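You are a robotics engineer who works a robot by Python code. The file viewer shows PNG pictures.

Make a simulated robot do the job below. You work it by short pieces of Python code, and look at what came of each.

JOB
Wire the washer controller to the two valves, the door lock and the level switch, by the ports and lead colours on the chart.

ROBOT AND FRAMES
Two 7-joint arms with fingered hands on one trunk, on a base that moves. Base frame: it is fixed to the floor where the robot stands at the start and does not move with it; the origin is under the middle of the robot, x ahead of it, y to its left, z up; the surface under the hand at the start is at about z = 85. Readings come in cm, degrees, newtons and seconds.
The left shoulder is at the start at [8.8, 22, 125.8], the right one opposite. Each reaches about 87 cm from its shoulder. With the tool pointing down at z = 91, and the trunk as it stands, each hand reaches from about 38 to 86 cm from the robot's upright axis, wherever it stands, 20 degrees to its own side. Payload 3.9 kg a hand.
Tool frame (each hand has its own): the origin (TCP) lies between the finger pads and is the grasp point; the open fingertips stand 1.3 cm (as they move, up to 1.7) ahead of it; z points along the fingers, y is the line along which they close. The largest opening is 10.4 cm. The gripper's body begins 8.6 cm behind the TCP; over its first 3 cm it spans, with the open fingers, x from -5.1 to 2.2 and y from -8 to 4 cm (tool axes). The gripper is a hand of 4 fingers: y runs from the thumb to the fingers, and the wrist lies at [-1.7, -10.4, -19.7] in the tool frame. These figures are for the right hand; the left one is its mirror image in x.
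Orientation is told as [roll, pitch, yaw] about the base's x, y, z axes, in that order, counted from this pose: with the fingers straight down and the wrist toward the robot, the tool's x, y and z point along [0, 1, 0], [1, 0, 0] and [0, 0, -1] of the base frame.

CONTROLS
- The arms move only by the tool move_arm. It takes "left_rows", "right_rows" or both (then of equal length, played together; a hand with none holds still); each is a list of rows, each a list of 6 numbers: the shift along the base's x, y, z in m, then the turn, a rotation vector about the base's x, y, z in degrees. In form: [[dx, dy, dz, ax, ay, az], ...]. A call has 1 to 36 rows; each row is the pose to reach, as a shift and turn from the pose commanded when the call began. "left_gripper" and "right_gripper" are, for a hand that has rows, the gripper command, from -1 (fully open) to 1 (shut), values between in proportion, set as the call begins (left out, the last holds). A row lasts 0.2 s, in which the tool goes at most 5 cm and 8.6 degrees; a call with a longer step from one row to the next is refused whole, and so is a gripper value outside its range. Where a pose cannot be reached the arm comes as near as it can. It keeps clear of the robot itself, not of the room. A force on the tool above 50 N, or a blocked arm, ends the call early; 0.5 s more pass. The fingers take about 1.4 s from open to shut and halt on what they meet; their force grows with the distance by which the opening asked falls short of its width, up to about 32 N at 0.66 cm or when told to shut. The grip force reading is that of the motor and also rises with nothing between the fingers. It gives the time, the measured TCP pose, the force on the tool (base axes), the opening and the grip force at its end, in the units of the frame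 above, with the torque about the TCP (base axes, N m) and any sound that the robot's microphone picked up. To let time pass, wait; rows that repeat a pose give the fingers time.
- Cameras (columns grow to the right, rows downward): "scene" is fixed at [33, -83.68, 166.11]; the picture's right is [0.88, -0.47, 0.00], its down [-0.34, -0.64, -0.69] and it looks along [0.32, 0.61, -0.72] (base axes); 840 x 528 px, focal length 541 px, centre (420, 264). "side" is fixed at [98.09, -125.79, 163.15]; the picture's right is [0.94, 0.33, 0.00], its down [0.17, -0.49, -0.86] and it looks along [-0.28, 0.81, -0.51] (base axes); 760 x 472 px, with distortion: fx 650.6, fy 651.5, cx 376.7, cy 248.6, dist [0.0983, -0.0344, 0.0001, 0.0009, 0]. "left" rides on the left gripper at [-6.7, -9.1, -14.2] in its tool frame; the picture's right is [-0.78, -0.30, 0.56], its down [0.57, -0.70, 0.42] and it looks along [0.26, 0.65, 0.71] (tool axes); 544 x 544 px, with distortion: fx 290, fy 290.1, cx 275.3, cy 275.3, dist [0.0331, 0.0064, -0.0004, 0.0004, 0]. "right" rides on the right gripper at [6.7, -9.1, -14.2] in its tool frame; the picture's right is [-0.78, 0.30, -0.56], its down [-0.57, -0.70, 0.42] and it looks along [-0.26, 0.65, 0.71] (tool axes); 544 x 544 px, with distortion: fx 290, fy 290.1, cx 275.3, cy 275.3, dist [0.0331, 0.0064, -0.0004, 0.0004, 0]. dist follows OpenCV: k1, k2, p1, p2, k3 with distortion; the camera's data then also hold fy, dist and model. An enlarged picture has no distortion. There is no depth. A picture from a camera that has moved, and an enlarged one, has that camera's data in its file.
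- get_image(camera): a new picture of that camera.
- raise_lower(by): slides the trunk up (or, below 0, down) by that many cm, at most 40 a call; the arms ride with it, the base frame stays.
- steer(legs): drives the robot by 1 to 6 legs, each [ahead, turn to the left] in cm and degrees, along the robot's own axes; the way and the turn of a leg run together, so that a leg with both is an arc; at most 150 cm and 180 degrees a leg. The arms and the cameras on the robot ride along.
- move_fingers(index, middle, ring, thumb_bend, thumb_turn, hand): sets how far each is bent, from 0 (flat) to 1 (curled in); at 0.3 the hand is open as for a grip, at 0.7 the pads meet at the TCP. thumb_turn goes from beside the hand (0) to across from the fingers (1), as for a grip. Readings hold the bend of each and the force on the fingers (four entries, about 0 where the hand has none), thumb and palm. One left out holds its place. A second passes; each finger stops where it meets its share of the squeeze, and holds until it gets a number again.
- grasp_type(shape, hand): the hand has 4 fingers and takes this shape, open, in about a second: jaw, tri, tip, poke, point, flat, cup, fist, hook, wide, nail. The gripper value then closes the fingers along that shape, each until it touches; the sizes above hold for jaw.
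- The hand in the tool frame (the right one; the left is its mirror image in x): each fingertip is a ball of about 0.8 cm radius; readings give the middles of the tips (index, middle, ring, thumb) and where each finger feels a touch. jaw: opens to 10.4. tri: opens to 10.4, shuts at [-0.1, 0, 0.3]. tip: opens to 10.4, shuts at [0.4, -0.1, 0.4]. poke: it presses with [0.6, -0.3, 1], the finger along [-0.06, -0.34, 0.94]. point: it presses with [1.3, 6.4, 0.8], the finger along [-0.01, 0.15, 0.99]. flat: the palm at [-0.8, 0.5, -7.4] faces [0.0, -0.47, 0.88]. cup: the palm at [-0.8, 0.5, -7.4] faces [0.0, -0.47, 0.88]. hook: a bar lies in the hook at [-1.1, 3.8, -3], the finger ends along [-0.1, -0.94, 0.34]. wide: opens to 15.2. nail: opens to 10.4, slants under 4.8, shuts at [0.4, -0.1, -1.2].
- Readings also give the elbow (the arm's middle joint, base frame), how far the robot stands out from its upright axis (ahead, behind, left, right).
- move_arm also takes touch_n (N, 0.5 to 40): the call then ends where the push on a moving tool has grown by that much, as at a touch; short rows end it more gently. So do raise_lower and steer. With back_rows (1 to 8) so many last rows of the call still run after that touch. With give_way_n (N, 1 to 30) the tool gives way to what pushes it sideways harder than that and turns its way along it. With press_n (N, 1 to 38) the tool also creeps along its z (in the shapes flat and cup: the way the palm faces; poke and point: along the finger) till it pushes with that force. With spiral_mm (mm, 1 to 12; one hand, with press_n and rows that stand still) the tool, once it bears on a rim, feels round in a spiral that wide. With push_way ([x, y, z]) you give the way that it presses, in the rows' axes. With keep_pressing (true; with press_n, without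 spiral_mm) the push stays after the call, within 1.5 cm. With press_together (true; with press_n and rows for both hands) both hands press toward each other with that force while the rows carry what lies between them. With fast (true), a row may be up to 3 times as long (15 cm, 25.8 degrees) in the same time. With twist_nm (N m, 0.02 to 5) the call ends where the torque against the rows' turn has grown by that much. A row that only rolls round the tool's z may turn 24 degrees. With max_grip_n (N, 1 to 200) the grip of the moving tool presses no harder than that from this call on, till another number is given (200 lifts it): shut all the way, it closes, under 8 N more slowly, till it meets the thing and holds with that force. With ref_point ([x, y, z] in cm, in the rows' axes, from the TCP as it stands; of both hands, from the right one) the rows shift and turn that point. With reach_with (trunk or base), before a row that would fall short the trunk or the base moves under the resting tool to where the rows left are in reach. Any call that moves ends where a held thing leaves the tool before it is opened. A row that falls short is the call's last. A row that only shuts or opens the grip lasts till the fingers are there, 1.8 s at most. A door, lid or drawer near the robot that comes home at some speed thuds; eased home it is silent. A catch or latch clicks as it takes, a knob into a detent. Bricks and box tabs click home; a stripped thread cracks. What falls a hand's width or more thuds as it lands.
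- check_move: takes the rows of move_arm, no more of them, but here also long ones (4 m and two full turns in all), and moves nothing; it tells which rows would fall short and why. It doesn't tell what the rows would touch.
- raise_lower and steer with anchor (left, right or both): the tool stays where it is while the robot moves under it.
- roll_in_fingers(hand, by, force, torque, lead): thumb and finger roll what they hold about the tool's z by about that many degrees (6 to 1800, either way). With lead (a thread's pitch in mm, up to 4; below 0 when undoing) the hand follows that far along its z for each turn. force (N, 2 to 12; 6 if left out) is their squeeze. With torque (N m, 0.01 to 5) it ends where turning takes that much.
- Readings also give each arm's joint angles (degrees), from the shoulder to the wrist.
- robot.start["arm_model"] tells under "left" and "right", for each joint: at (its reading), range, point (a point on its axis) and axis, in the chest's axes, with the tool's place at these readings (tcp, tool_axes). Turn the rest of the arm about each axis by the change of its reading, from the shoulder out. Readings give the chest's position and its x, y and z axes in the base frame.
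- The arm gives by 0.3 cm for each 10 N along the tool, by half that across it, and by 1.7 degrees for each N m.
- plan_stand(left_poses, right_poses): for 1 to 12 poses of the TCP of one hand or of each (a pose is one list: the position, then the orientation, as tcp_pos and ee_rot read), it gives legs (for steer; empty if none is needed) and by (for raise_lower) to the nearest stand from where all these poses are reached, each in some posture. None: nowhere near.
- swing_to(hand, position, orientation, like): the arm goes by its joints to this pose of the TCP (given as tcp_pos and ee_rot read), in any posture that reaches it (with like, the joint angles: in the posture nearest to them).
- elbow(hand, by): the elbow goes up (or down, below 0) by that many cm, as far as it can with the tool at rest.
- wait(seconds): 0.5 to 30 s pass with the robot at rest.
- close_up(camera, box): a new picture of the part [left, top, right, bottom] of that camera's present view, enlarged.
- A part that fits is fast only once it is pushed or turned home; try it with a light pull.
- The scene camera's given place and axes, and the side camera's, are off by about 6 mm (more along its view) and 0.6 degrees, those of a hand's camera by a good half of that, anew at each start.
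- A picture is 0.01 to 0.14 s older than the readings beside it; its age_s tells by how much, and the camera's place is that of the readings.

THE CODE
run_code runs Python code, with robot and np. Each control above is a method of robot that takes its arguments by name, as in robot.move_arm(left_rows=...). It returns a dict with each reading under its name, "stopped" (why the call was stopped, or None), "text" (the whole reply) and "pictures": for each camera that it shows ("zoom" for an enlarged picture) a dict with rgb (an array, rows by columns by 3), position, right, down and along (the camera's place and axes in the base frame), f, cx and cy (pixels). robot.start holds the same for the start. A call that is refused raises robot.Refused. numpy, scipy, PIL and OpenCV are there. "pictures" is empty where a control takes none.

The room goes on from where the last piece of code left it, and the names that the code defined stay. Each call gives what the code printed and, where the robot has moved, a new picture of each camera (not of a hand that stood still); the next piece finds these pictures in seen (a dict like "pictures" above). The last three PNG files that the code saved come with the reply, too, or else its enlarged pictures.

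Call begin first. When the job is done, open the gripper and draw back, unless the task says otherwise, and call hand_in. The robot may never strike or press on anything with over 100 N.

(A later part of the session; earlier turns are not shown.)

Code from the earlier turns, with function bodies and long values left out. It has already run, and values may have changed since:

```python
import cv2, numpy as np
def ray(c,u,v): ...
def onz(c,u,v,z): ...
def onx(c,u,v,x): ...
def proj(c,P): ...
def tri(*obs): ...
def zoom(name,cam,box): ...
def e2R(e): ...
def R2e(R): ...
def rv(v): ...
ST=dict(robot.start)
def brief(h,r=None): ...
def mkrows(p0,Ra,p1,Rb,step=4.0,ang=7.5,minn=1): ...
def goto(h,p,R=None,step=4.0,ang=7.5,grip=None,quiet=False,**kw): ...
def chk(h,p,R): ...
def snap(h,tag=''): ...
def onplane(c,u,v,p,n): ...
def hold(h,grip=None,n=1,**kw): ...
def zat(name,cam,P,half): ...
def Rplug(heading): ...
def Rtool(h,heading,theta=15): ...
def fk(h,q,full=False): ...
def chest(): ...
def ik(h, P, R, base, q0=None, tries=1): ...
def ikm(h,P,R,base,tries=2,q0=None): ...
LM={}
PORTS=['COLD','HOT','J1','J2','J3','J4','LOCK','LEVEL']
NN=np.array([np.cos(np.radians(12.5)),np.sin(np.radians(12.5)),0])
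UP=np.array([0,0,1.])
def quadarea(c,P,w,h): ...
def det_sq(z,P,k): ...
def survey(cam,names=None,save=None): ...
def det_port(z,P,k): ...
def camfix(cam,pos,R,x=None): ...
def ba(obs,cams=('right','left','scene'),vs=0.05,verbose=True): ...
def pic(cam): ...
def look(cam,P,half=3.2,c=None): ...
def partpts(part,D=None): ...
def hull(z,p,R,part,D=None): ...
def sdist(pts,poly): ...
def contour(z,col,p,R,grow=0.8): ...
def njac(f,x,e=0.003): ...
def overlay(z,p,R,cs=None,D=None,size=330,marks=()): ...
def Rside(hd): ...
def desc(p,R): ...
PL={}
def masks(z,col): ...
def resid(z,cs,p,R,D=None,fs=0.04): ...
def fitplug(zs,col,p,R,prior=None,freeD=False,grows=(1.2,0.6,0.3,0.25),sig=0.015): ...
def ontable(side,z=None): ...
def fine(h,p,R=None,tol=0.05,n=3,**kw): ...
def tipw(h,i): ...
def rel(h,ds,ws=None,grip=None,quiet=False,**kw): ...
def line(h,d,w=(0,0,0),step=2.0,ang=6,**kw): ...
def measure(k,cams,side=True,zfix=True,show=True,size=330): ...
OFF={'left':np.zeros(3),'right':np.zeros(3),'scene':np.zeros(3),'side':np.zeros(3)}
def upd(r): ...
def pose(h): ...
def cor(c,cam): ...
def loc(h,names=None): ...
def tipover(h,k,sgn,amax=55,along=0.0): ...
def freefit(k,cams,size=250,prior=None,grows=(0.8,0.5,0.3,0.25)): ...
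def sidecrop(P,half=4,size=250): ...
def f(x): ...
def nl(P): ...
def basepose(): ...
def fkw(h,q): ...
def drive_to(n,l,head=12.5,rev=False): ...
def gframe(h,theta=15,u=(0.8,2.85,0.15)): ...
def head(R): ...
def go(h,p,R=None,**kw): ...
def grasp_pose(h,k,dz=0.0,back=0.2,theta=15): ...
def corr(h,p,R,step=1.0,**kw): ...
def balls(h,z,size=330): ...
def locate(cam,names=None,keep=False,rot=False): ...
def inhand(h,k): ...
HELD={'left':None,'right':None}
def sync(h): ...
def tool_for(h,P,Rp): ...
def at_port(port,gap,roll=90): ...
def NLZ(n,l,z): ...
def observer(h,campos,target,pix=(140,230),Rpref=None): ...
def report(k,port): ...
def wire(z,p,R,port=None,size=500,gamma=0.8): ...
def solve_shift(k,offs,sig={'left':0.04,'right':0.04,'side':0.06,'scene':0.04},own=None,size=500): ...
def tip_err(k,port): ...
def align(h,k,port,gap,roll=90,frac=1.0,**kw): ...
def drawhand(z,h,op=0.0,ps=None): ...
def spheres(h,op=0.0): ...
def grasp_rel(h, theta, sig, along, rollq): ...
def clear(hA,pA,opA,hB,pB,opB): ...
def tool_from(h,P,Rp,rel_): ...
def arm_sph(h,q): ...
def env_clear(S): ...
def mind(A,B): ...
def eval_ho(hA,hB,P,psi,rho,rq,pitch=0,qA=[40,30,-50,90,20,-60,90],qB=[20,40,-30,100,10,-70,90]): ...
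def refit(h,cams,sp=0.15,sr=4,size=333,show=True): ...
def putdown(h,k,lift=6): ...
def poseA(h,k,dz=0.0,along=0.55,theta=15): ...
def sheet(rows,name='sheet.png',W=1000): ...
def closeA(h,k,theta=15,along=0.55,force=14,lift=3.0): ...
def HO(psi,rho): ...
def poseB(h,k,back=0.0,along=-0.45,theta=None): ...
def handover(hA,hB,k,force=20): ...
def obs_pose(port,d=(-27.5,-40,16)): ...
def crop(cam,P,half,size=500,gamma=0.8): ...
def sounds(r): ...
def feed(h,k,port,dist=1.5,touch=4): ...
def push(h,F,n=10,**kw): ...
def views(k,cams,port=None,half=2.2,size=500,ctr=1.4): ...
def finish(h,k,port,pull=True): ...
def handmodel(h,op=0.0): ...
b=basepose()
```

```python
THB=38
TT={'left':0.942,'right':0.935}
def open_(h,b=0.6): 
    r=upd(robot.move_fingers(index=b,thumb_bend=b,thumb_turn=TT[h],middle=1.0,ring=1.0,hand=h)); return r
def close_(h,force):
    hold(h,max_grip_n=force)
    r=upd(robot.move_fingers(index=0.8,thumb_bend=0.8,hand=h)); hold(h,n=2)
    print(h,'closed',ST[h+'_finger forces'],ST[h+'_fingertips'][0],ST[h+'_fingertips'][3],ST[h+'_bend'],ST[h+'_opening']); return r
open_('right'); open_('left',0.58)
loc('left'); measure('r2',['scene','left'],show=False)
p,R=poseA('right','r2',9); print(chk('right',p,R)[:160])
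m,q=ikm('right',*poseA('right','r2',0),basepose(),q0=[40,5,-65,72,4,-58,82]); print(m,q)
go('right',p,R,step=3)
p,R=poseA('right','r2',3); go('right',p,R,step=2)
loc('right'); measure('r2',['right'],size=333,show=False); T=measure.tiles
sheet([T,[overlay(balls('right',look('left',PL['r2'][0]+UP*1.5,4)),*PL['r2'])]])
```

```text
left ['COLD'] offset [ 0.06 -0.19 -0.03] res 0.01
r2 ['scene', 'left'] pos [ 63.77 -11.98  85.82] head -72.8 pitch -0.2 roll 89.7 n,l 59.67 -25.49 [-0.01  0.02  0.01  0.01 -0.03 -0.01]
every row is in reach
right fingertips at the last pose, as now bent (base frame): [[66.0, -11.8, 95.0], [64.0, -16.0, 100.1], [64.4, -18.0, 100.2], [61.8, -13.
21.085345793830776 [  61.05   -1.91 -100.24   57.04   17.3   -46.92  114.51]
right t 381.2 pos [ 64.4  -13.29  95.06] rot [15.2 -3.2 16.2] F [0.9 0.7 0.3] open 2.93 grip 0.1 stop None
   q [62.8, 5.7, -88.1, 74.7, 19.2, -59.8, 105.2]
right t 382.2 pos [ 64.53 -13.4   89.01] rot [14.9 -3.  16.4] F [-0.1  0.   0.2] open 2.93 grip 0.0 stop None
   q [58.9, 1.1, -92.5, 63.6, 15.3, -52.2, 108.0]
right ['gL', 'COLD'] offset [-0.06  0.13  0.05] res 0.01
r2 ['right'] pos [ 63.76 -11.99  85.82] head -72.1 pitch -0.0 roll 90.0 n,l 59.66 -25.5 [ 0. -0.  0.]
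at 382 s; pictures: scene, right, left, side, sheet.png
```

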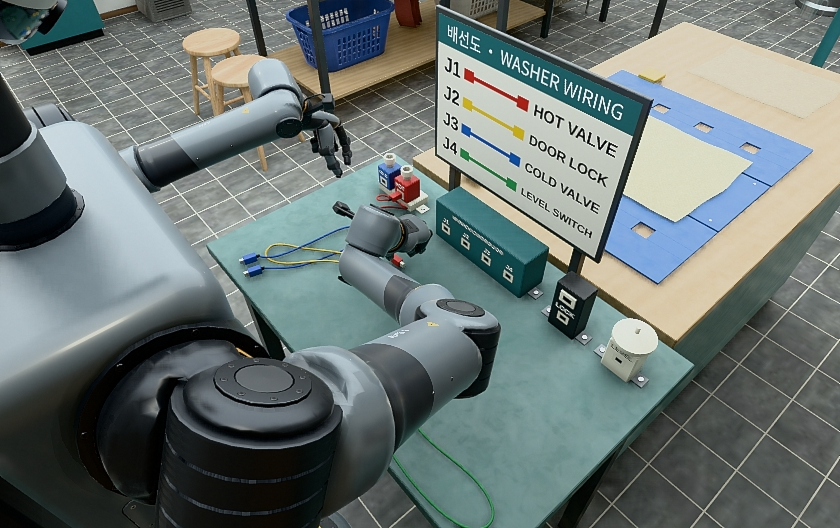

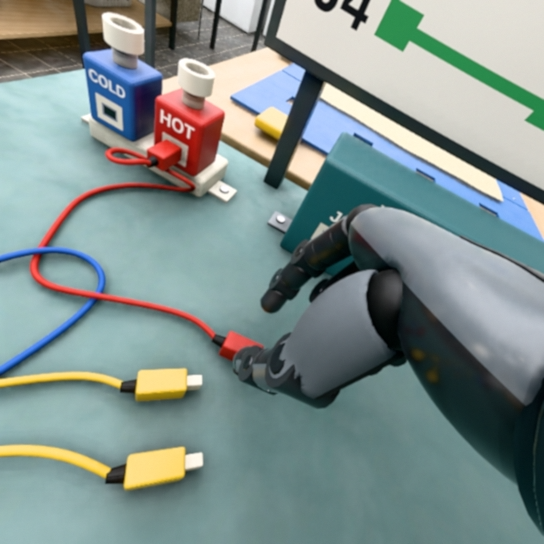

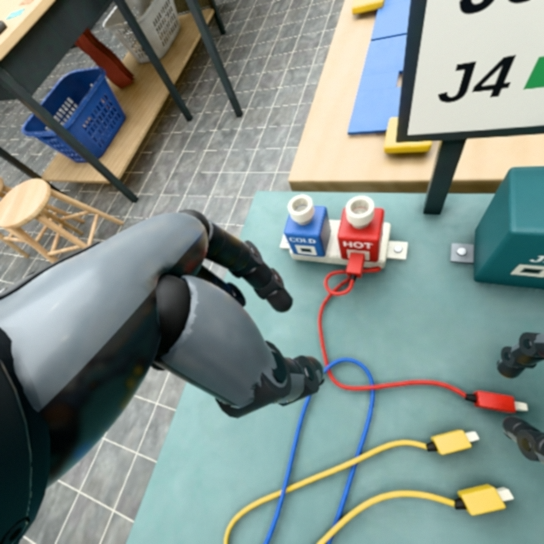

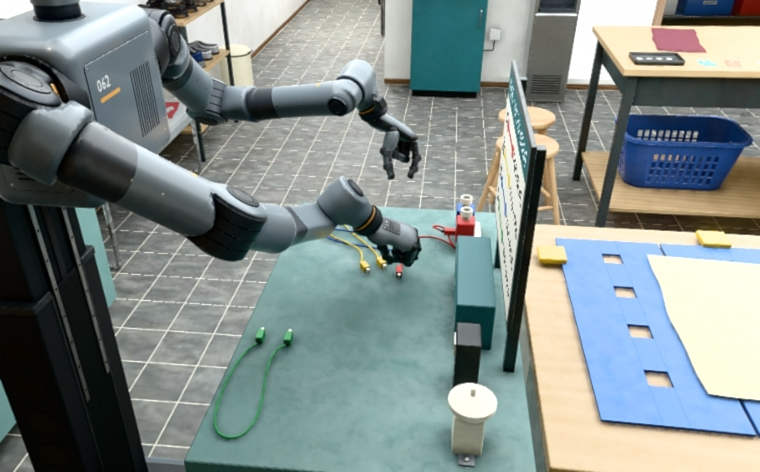

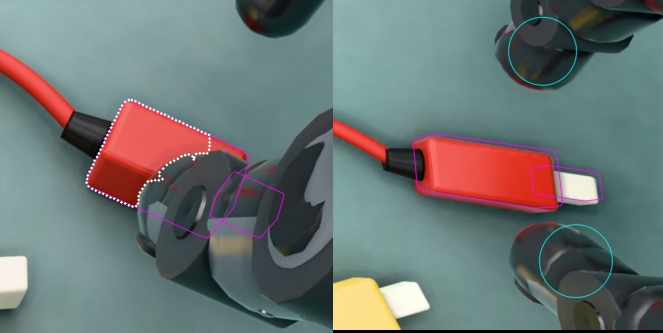

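```python
def closeA(h,k,theta=15,along=0.55,force=12,lift=3.0):
    p,R=poseA(h,k,0.45,along,theta); r=corr(h,p,R,step=0.7,touch_n=4)
    if r['stopped']: return False
    r=line(h,[0,0,-0.9],step=0.07,touch_n=2.0,quiet=True); print('touch',r['stopped'] and r['stopped'][:17],ST[h+'_touch'])
    line(h,[0,0,0.05],quiet=True)
    close_(h,force)
    A=grasp_rel(h,theta,-1,along,0); Q=A[1].T; q=-Q@(A[0]+[0,0,0.2]); HELD[h]=(k,q,Q@rv([-90,0,0]))
    line(h,[0,0,lift],step=0.6); print(ST[h+'_finger forces'])
    return True
closeA('right','r2')
loc('right'); loc('left'); refit('right',['right','left','scene'],size=333)
```

```text
right t 383.6 pos [ 64.31 -13.23  86.51] rot [14.9 -3.  16.9] F [-0.9 -0.1 -0.2] open 2.93 grip 0.2 stop None
touch stopped in row 7  [None, None, None, [0.4, -2.5, 1.35]]
right closed [7.8, 0.0, 0.0, 0.0, 7.7, 0.0] [0.8, 1.9, 0.42] [0.78, -0.53, 0.04] [0.62, 1.0, 1.0, 0.66, 0.97] 0.97
right t 389.7 pos [ 64.12 -13.27  89.44] rot [14.9 -3.2 16.9] F [-0.7  0.5  1.1] open 0.97 grip 8.0 stop None
[7.7, 0.0, 0.1, 0.0, 7.7, 0.0]
right ['gL', 'COLD'] offset [-0.03  0.11 -0.1 ] res 0.01
left ['COLD', 'J1'] offset [ 0.11 -0.07 -0.01] res 0.0
r2 pos [ 64.34 -11.79  89.19] head -67.8 pitch -0.8 roll -101.8 [-0.02 -0.03 -0.02  0.02  0.    0.01  0.01  0.02  0.02]
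in hand [1.11 0.6  0.52]
at 390 s; pictures: scene, right, side, sheet.png
```

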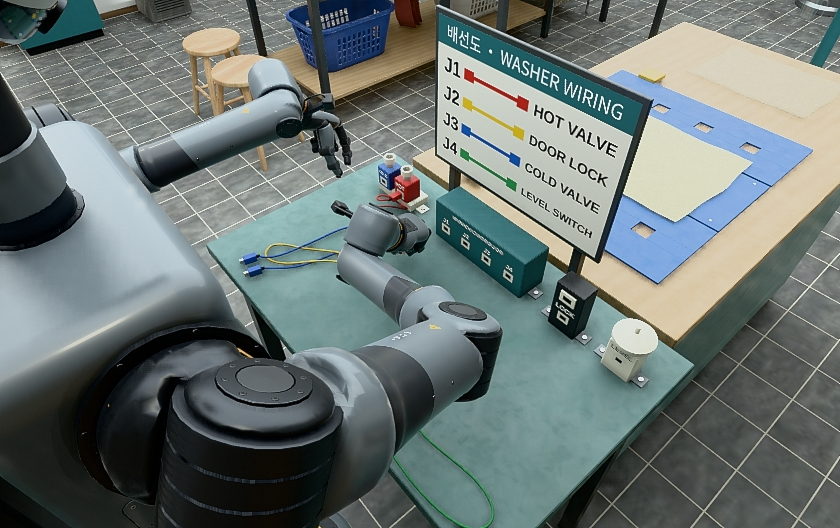

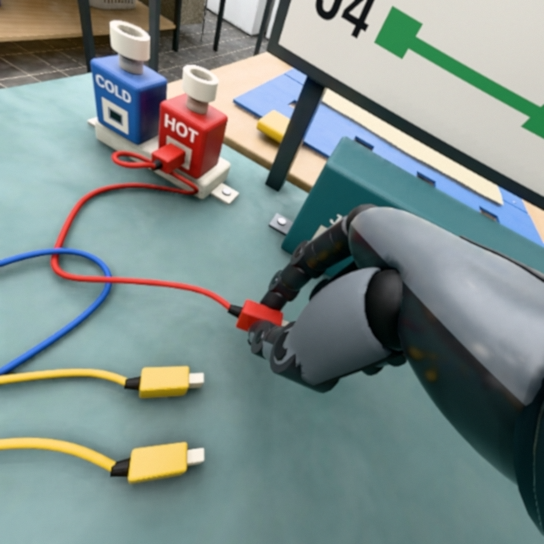

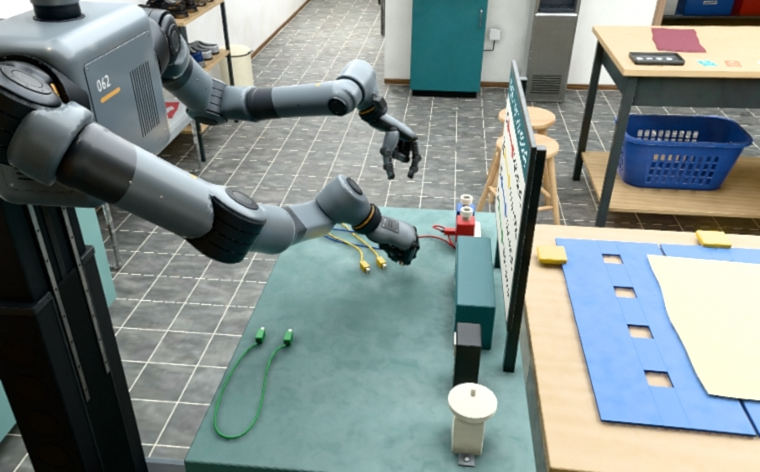

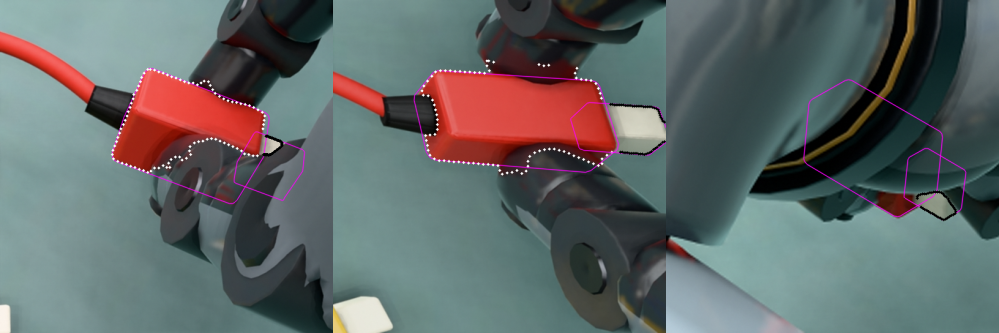

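```python
def present(hA,hB,k,P,psi,rho,cams=None,opB=0.575):
    p,R=tool_for(hA,P,HO(psi,rho)); t=chk(hA,p,R); print(t[:t.find('\n')][:200])
    go(hA,pose(hA)[0]+UP*3,None,step=2); go(hA,p,R,step=1.5,ang=5,touch_n=5)
    sync(hA); print([round(float(clear(hA,pose(hA),0.1,hB,poseB(hB,k,bk),1.9)[0]),2) for bk in(0,0.5,1,2,3,5)])
    open_(hB,opB)
    p,R=poseB(hB,k,11); t=chk(hB,p,R); print(t[:t.find('\n')][:200])
    if not t.startswith('every'): return
    go(hB,p,R,step=3)
    p,R=poseB(hB,k,3.0); go(hB,p,R,step=1.5,touch_n=4)
    loc(hA); loc(hB)
    T=refit(hA,[hA,hB],size=333,show=False); print(ST[hB+'_fingertips'],ST[hA+'_finger forces'])
    sheet([T,[overlay(balls(hB,look('side',PL[k][0],5)),*PL[k],size=333)]])
present('right','left','r2',NLZ(57,-29,96),-62,-45)
```

```text
every row is in reach
right t 390.6 pos [ 64.04 -13.22  92.24] rot [15.  -3.2 16.9] F [-0.3  0.6 -0.7] open 0.97 grip 7.6 stop None
   q [59.7, 3.7, -88.8, 70.2, 16.2, -56.7, 104.9]
right t 393.6 pos [ 61.94 -17.41  95.63] rot [ 24.7 -59.5  17.6] F [-0.2  0.7 -0.9] open 0.96 grip 8.1 stop None
   q [51.3, 7.9, -108.3, 63.7, -57.4, -74.7, 149.5]
[-0.46, -0.42, -0.22, 0.43, 1.24, 2.95]
every row is in reach
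left t 396.9 pos [ 65.31  -7.95 103.44] rot [-36.3  42.3  30.9] F [ 0.7 -0.3 -0.2] open 3.63 grip 0.0 stop None
   q [20.4, 41.2, -4.2, 93.6, 67.7, -93.0, 58.8]
left t 400.7 pos [ 62.25 -13.13  97.86] rot [-35.8  42.5  31.3] F [0.  0.5 0. ] open 3.63 grip 0.1 stop None
   q [11.1, 37.4, -8.1, 102.1, 62.0, -87.5, 62.1]
right ['rL', 'rR', 'yL', 'bL', 'gL', 'COLD', 'J1', 'J2', 'J3', 'J4'] offset [ 0.11 -0.01  0.01] res 0.07
left ['J1', 'J2', 'J3', 'J4'] offset [-0.05  0.03  0.07] res 0.02
r2 pos [ 62.2  -15.82  96.1 ] head -63.4 pitch -1.3 roll -44.8 [-0.    0.01 -0.01  0.   -0.02  0.  ]
in hand [1.25 0.71 0.9 ]
[[-0.9, 2.48, 0.36], [1.08, -0.73, -5.66], [3.03, -0.96, -6.09], [-0.83, -2.67, 0.32]] [7.5, 0.1, 0.0, 0.0, 7.6, 0.1]
at 401 s; pictures: scene, right, left, side, sheet.png
```

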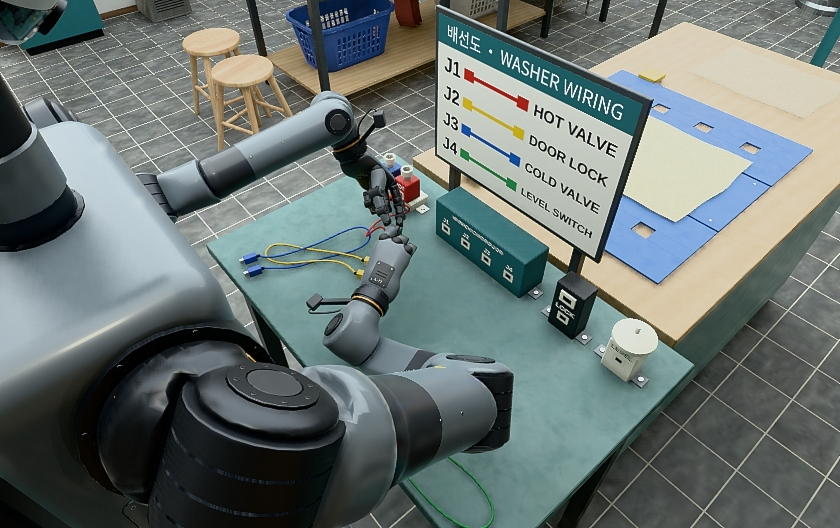

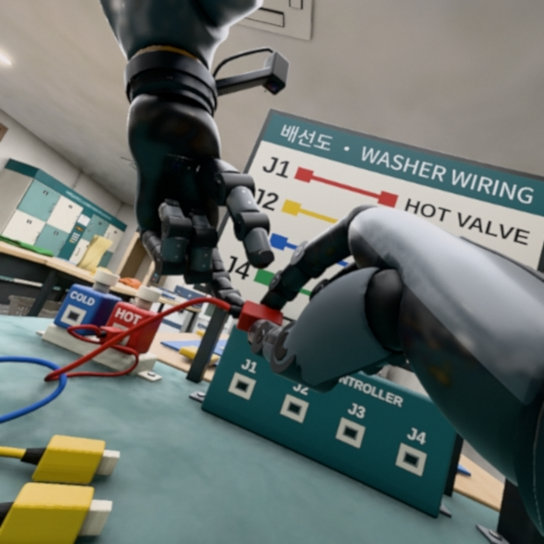

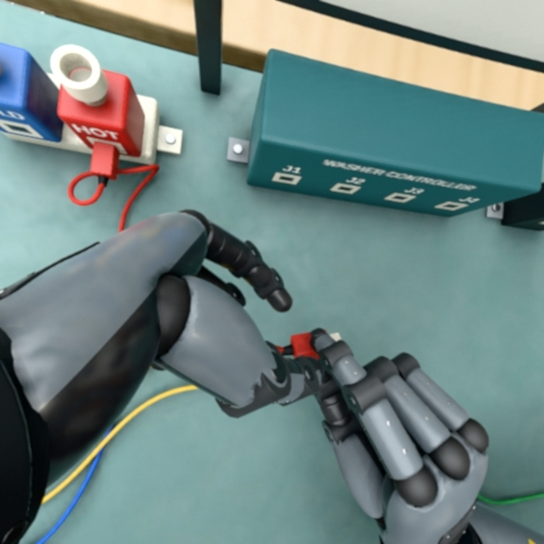

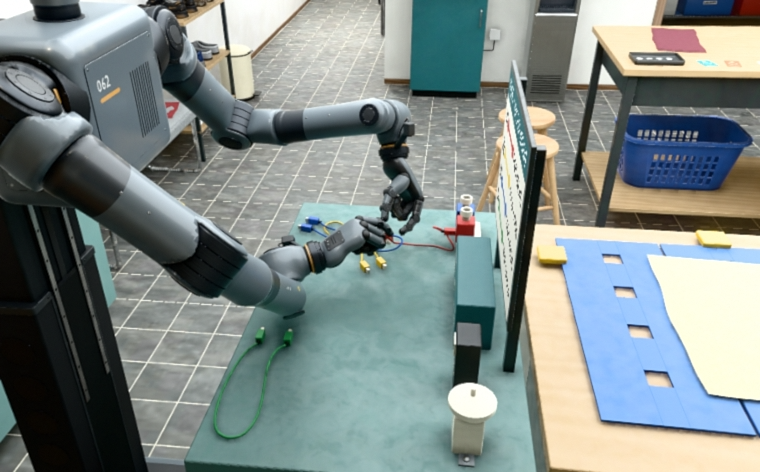

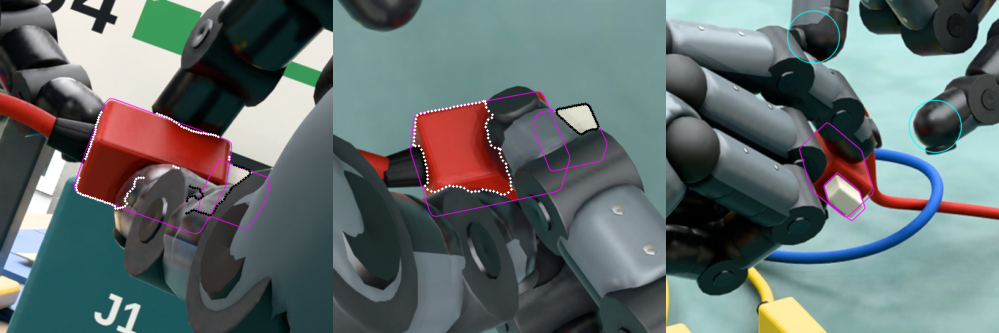

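```python
def handmodel(h,op=0.0):
    s=1 if h=='right' else -1
    if op is None:
        f=ST[h+'_fingertips']; oi=f[0][1]-0.8; ot=-1.25-f[3][1]
    else: oi=ot=op/2
    I=[(1.15,3.0,-7.4),(1.0,3.2+0.5*oi,-2.9),(0.85,1.7+0.8*oi,-1.1),(0.78,0.8+oi,0.35)]
    M=[(-1.1,3.1,-7.6),(-1.1,2.6,-2.9),(-1.1,0.1,-3.4),(-1.1,-0.7,-5.6)]
    Rg=[(-3.5,2.9,-7.7),(-3.35,2.4,-3.2),(-3.15,-0.1,-3.9),(-3.0,-0.9,-6.1)]
    Th=[(0,-3.0,-8.5),(0.4,-3.7-0.5*ot,-4.2),(0.65,-2.5-0.8*ot,-1.4),(0.78,-1.25-ot,0.22)]
    caps=[]
    for F in(I,M,Rg): caps+=[(F[0],F[1],1.15),(F[1],F[2],1.0),(F[2],F[3],0.85)]
    caps+=[(Th[0],Th[1],1.7),(Th[1],Th[2],1.15),(Th[2],Th[3],0.88)]
    for x in(0.7,-1.3,-3.3): caps.append(((x,2.0,-8.2),(x*0.5-0.8,-5.5,-13),1.9))
    caps+=[((-1.7,-6,-14),(-1.7,-10.4,-19.7),4.2),((6.7,-9.1,-14.2),(6.9,-10,-15.3),2.0),((6.7,-9.8,-15),(0,-8,-16),1.2)]
    m=np.array([s,1,1.]); return [(np.array(a)*m,np.array(b)*m,r) for a,b,r in caps]
def closein(hA,hB,k,along=-0.45):
    cl=[clear(hA,pose(hA),None,hB,poseB(hB,k,bk,along),None) for bk in(0,0.5,1,2)]; print([(round(float(c[0]),2),int(c[1]),int(c[2])) for c in cl])
    if min(c[0] for c in cl)<0.1: return
    p,R=poseB(hB,k,0,along); r=corr(hB,p,R,step=0.3,touch_n=3)
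    print(ST[hB+'_touch'],ST[hA+'_finger forces'])
    loc(hA); loc(hB)
    T=refit(hA,[hA,hB],size=333,show=False,sr=2)
    p,R=poseB(hB,k,0,along); e=PL[k][1].T@(pose(hB)[0]-p); print('err in plug frame',e)
    sheet([[overlay(balls(hB,look(c,PL[k][0],4)),*PL[k],size=333) for c in(hA,hB,'side')]]); return e
print(env_clear(np.vstack(arm_sph('right',ST['right_joint angles']))))
e=closein('right','left','r2')
```

```text
[ 5.99 13.43 18.4  24.19 31.82 20.72]
[(0.19, 1, 11), (0.11, 1, 11), (0.15, 1, 11), (0.56, 1, 11)]
left t 403.0 pos [ 61.62 -14.74  95.6 ] rot [-37.8  42.2  28.1] F [ 0.5  0.6 -0.3] open 3.63 grip 0.1 stop None
None [7.5, 0.1, 0.0, 0.0, 7.7, 0.0]
right ['rL', 'rR', 'yL', 'bL', 'COLD', 'J1', 'J2', 'J3', 'J4'] offset [ 0.1  -0.01  0.01] res 0.05
left ['J1', 'J2', 'J3', 'J4'] offset [-0.04 -0.1   0.03] res 0.02
r2 pos [ 62.23 -15.82  96.11] head -63.6 pitch -1.0 roll -45.8 [-0.    0.02 -0.02 -0.   -0.04  0.01]
in hand [1.23 0.73 0.93]
err in plug frame [ 0.08  0.03 -0.19]
at 411 s; pictures: scene, left, side, sheet.png
```

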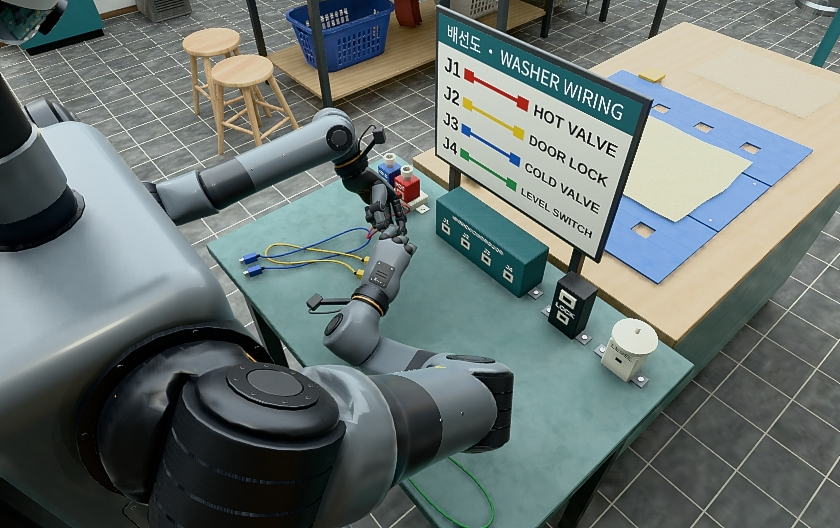

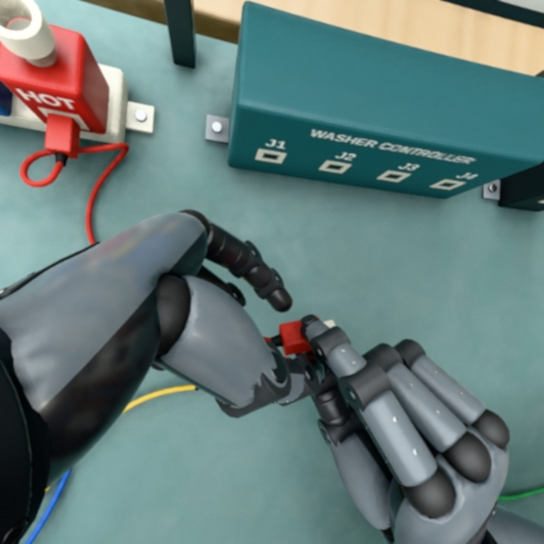

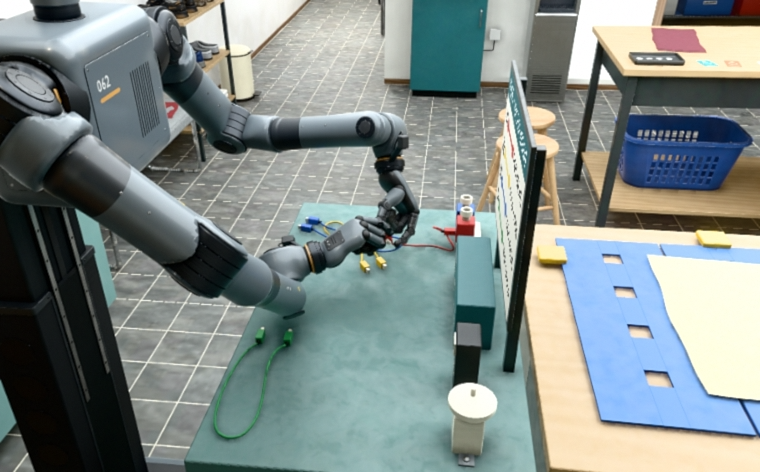

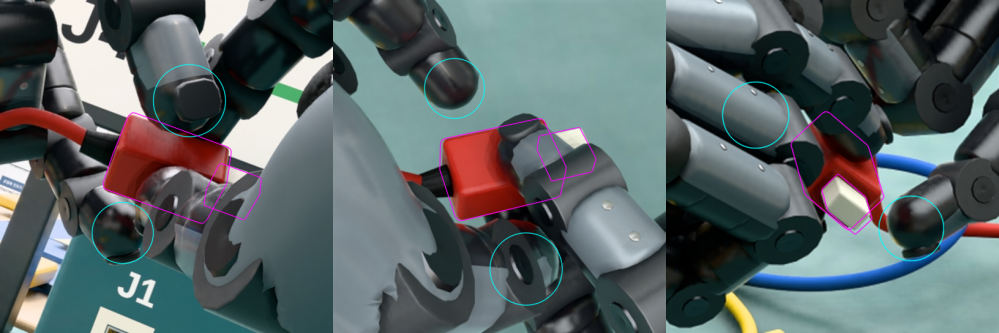

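```python
def handover(hA,hB,k,force=24):
    upd(robot.move_fingers(index=0.625,thumb_bend=0.615,hand=hB)); print(ST[hB+'_fingertips'][0],ST[hB+'_fingertips'][3],ST[hB+'_finger forces'])
    close_(hB,force); print(ST[hB+'_ft_force'],'| A',ST[hA+'_finger forces'])
    f=ST[hB+'_finger forces']
    if min(f[0],f[4])<4: print('no hold'); return False
    HELD[hB]=(k,*inhand(hB,k)); HELD[hA]=None
    b=ST[hA+'_bend']; upd(robot.move_fingers(index=min(b[0]-0.045,0.61),thumb_bend=min(b[3]-0.045,0.61),hand=hA)); print(hB,ST[hB+'_finger forces'],ST[hA+'_opening'],ST[hA+'_touch'])
    R=pose(hA)[1]; d=PL[k][1][:,0]*0.6-R[:,2]*0.8; d/=np.linalg.norm(d)
    line(hA,d*7,step=0.7,touch_n=4); print(hB,ST[hB+'_finger forces'],ST[hB+'_fingertips'][0],ST[hB+'_fingertips'][3])
    loc(hA); loc(hB)
    T=refit(hB,[hB,hA,'side'],size=333,show=False,sp=0.3,sr=8)
    p,R=pose(hB); print('tips in plug frame',[PL[k][1].T@(tipw(hB,i)-PL[k][0]) for i in(0,3)])
    sheet([T]); return True
line('left',PL['r2'][1]@[-0.08,-0.03,0.1])
handover('right','left','r2')
```

```text
left t 413.4 pos [ 61.65 -14.73  95.61] rot [-37.7  42.1  28.1] F [-0.2  0.3  0.6] open 3.63 grip 0.0 stop None
[-0.82, 1.89, 0.37] [-0.81, -2.15, 0.29] [0.0, 0.0, 0.1, 0.0, 0.1, 0.0]
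left closed [12.7, 0.0, 0.0, 0.0, 17.6, 0.1] [-0.79, 1.47, 0.32] [-0.66, -1.21, 0.2] [0.66, 1.0, 1.0, 0.66, 0.97] 1.16
[-3.3, -2.0, 3.3] | A [6.7, 0.0, 0.0, 0.1, 6.6, 0.0]
left [14.6, 0.0, 0.0, 0.0, 14.6, 0.0] 3.1 None
right t 420.5 pos [ 60.71 -23.63  98.05] rot [ 24.7 -59.5  17.6] F [ 0.3 -0.1 -0.4] open 3.26 grip 0.1 stop None
left [14.7, 0.0, 0.1, 0.1, 14.6, 0.0] [-0.84, 1.59, 0.24] [-0.62, -1.01, 0.16]
right ['rL', 'rR', 'yL', 'bL', 'gL', 'COLD', 'J1', 'J2', 'J3', 'J4', 'LOCK'] offset [0.14 0.03 0.06] res 0.05
left ['J1', 'J2', 'J3', 'J4'] offset [-0.09 -0.02 -0.02] res 0.02
r2 pos [ 62.69 -15.49  95.71] head -69.3 pitch -8.1 roll -44.0 [ 0.02 -0.01  0.    0.01 -0.01 -0.03 -0.02  0.01  0.02]
in hand [-1.24  0.35  0.49]
tips in plug frame [array([-0.68,  1.14,  0.02]), array([-0.41, -1.45, -0.15])]
at 426 s; pictures: scene, right, left, side, sheet.png
```

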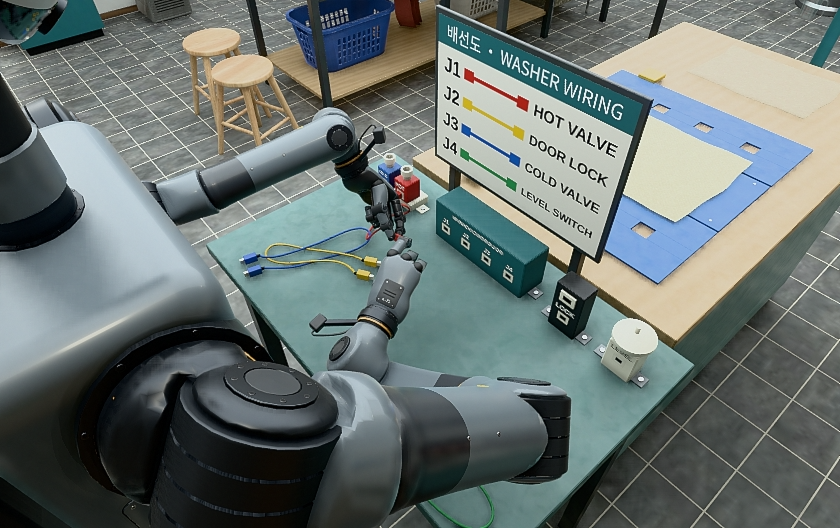

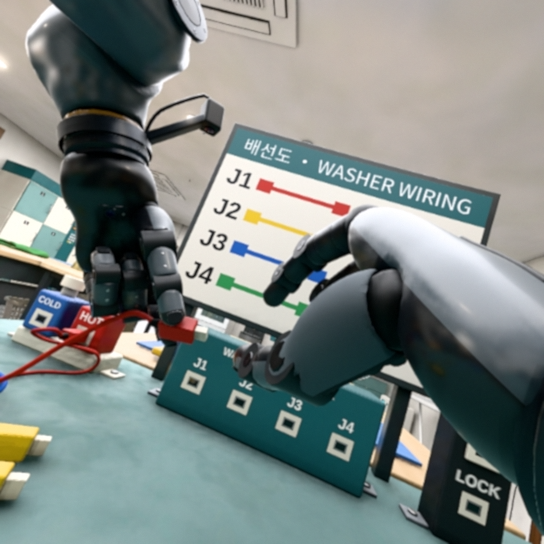

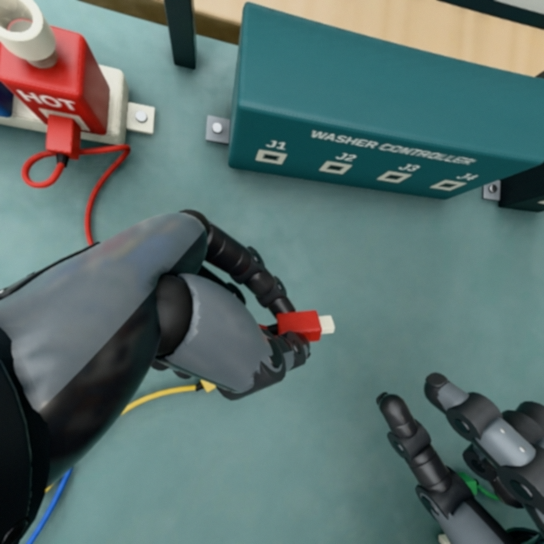

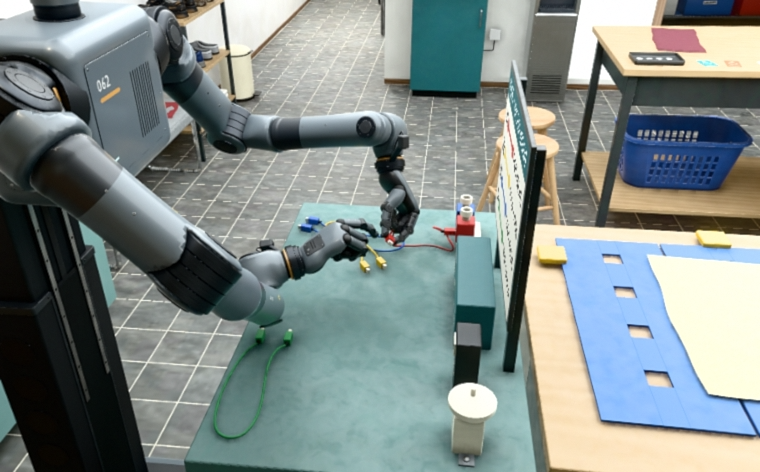

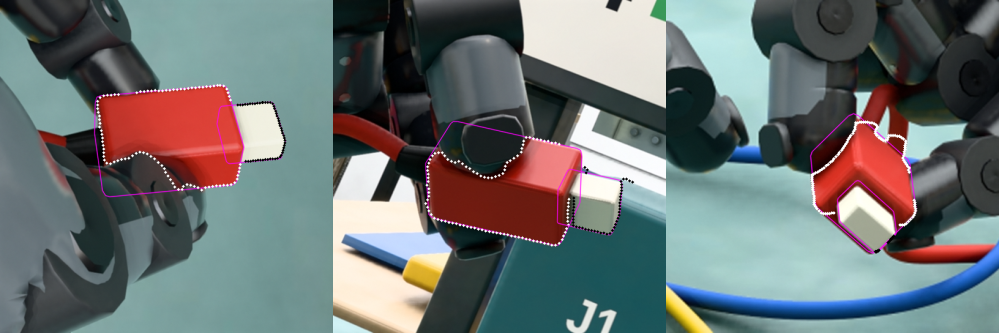

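```python
def approach(h,k,port,ho,via=None,obs=True,od=(-27.5,-40,16)):
    if obs:
        if ho=='right': p,R=observer('right',LM[port]+NLZ(*od),LM[port],Rpref=e2R([0,-15,45]))
        else: p,R=observer('left',LM[port]+NLZ(od[0],-od[1],od[2]),LM[port],pix=(410,230),Rpref=e2R([0,-15,-20]))
        t=chk(ho,p,R); print(nl(p),t[:t.find('\n')][:200]); go(ho,p,R,step=2.5)
    if via is not None:
        p,R=tool_for(h,*via); go(h,p,R,step=1.5,ang=5,touch_n=5)
    p,R=tool_for(h,*at_port(port,6,0)); t=chk(h,p+UP*3,R); print(t[:t.find('\n')][:200])
    r=go(h,p+UP*3,R,step=1.5,ang=5,touch_n=5)
    if r['stopped']: return
    p,R=tool_for(h,*at_port(port,2.2,0)); r=go(h,p,R,step=1.0,touch_n=5)
    loc(h); loc(ho)
    refit(h,[h,ho,'side'],size=333,show=False,sr=2,sp=0.15); report(k,port); print(ST[h+'_finger forces'])
    sheet([views(k,[h,ho,'side'],port,size=500)])
approach('left','r2','J1','right')
```

```text
[ 59.64 -61.26  97.54] right hand would fall short: row 3 (row 3: joint 7 at its end (1 is at the shoulder); short by 4.8 cm and 6.0 degrees; another posture of the arm reaches the last pose; with reach_with the robot looks
right t 431.7 pos [ 69.42 -42.95  97.44] rot [ 12.2 -39.6  43.6] F [ 0.5 -0.2 -0.3] open 3.26 grip 0.2 stop None
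SHORT 4.5 chest axes: [[0.9765, 0.2156, -0.0005], [-0.2156, 0.9765, -0.0005], [0.0003, 0.0006, 1.0]]
   q [50.2, 65.9, -93.8, 98.3, -90.5, -31.0, 173.2]
every row is in reach
left t 436.7 pos [ 66.65 -13.93  91.73] rot [-37.5  -2.1 113.2] F [0.3 0.2 0.7] open 1.15 grip 14.9 stop None
   q [10.5, 8.8, -34.9, 83.4, -38.5, -95.0, 148.4]
left t 439.0 pos [ 70.37 -13.3   88.64] rot [-37.2  -2.6 113.7] F [ 1.4 -1.2  0.2] open 1.15 grip 14.5 stop None
   q [17.9, 6.3, -33.7, 68.6, -36.5, -89.7, 152.4]
left ['J1', 'J2'] offset [ 0.05 -0.01 -0.03] res 0.02
right ['rL', 'rR', 'yL', 'yR', 'bR', 'gL', 'gR', 'J1', 'J2', 'J3', 'J4', 'LEVEL'] offset [-0.07  0.13 -0.  ] res 0.06
r2 pos [ 71.48 -12.24  88.97] head 14.5 pitch 0.2 roll -2.3 [ 0.01  0.    0.    0.01 -0.01  0.   -0.02 -0.02 -0.02]
in hand [-1.33  0.57  0.59]
tip rel port n,l,z [-2.19  0.19 -0.09] yaw err 1.8 pitch 0.2 roll -2.3
[14.7, 0.1, 0.0, 0.0, 14.7, 0.1]
at 444 s; pictures: scene, right, left, side, sheet.png
```

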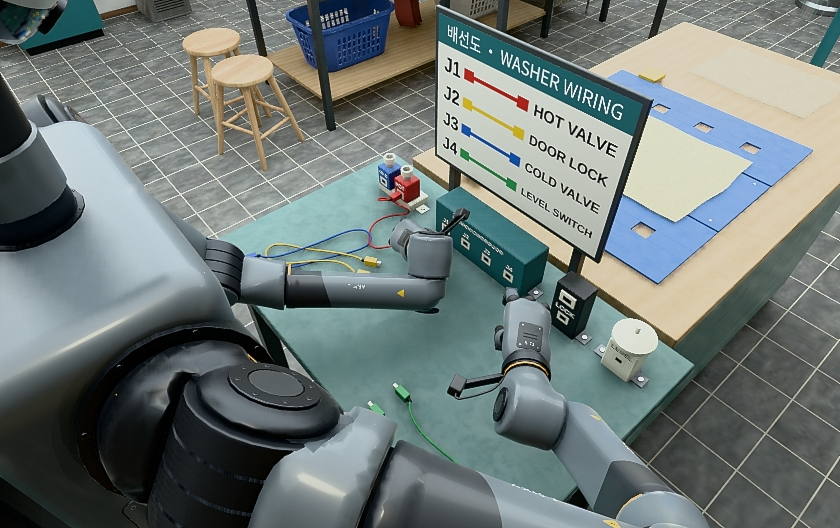

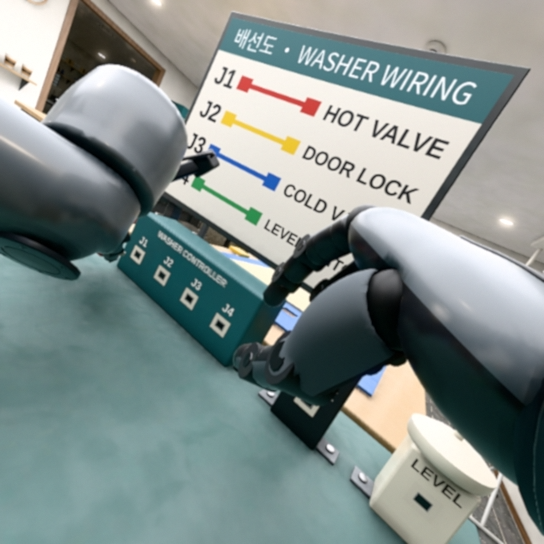

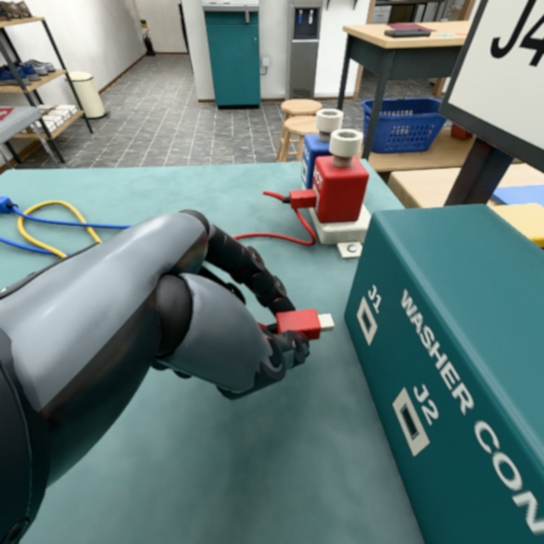

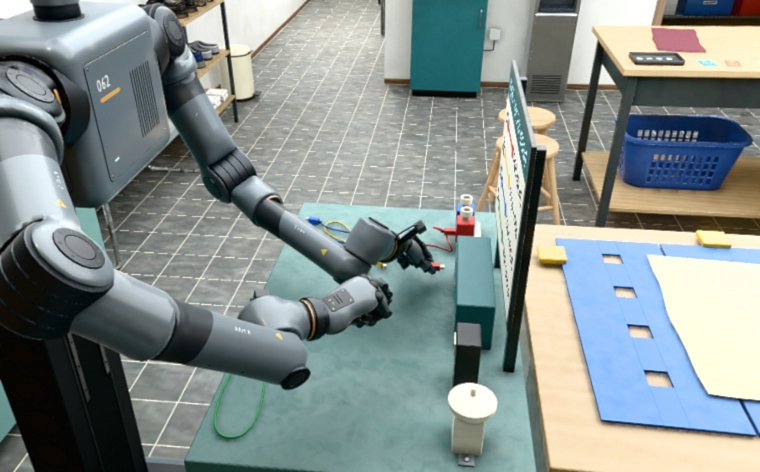

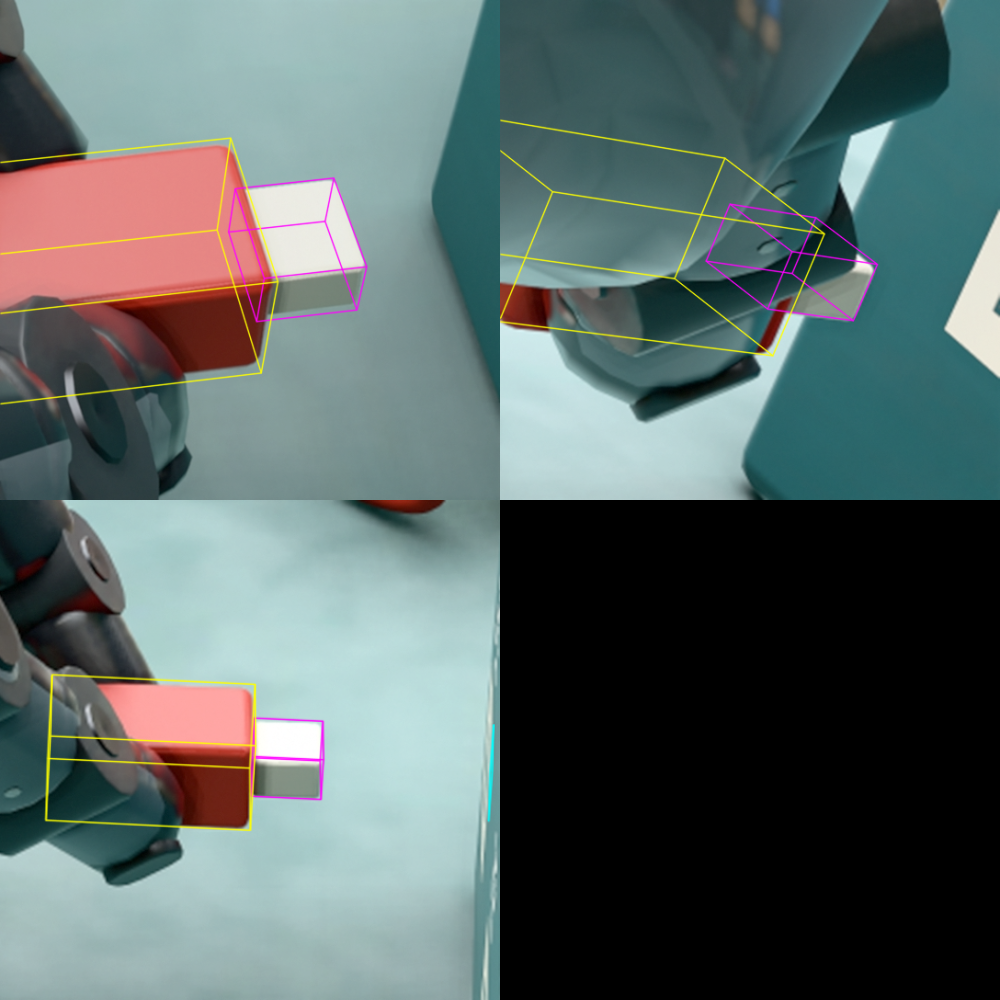

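```python
def near(h,k,port,ho,gap=0.55):
    align(h,k,port,gap,roll=0); loc(h); loc(ho); PL[k]=at_port(port,gap,0); HELD[h]=(k,*inhand(h,k))
    sheet([views(k,[h,ho,'side'],port,size=500,half=1.8)])
near('left','r2','J1','right')
```

```text
left t 445.2 pos [ 72.12 -12.97  88.61] rot [-37.8  -4.6 112. ] F [-0.4 -0.3 -0.8] open 1.15 grip 15.1 stop None
left ['J1', 'J2'] offset [0.12 0.01 0.05] res 0.01
right ['rL', 'rR', 'yL', 'yR', 'bL', 'bR', 'gR', 'J2', 'J3', 'J4', 'LEVEL'] offset [-0.06  0.13 -0.01] res 0.06
at 445 s; pictures: scene, left, side, sheet.png
```

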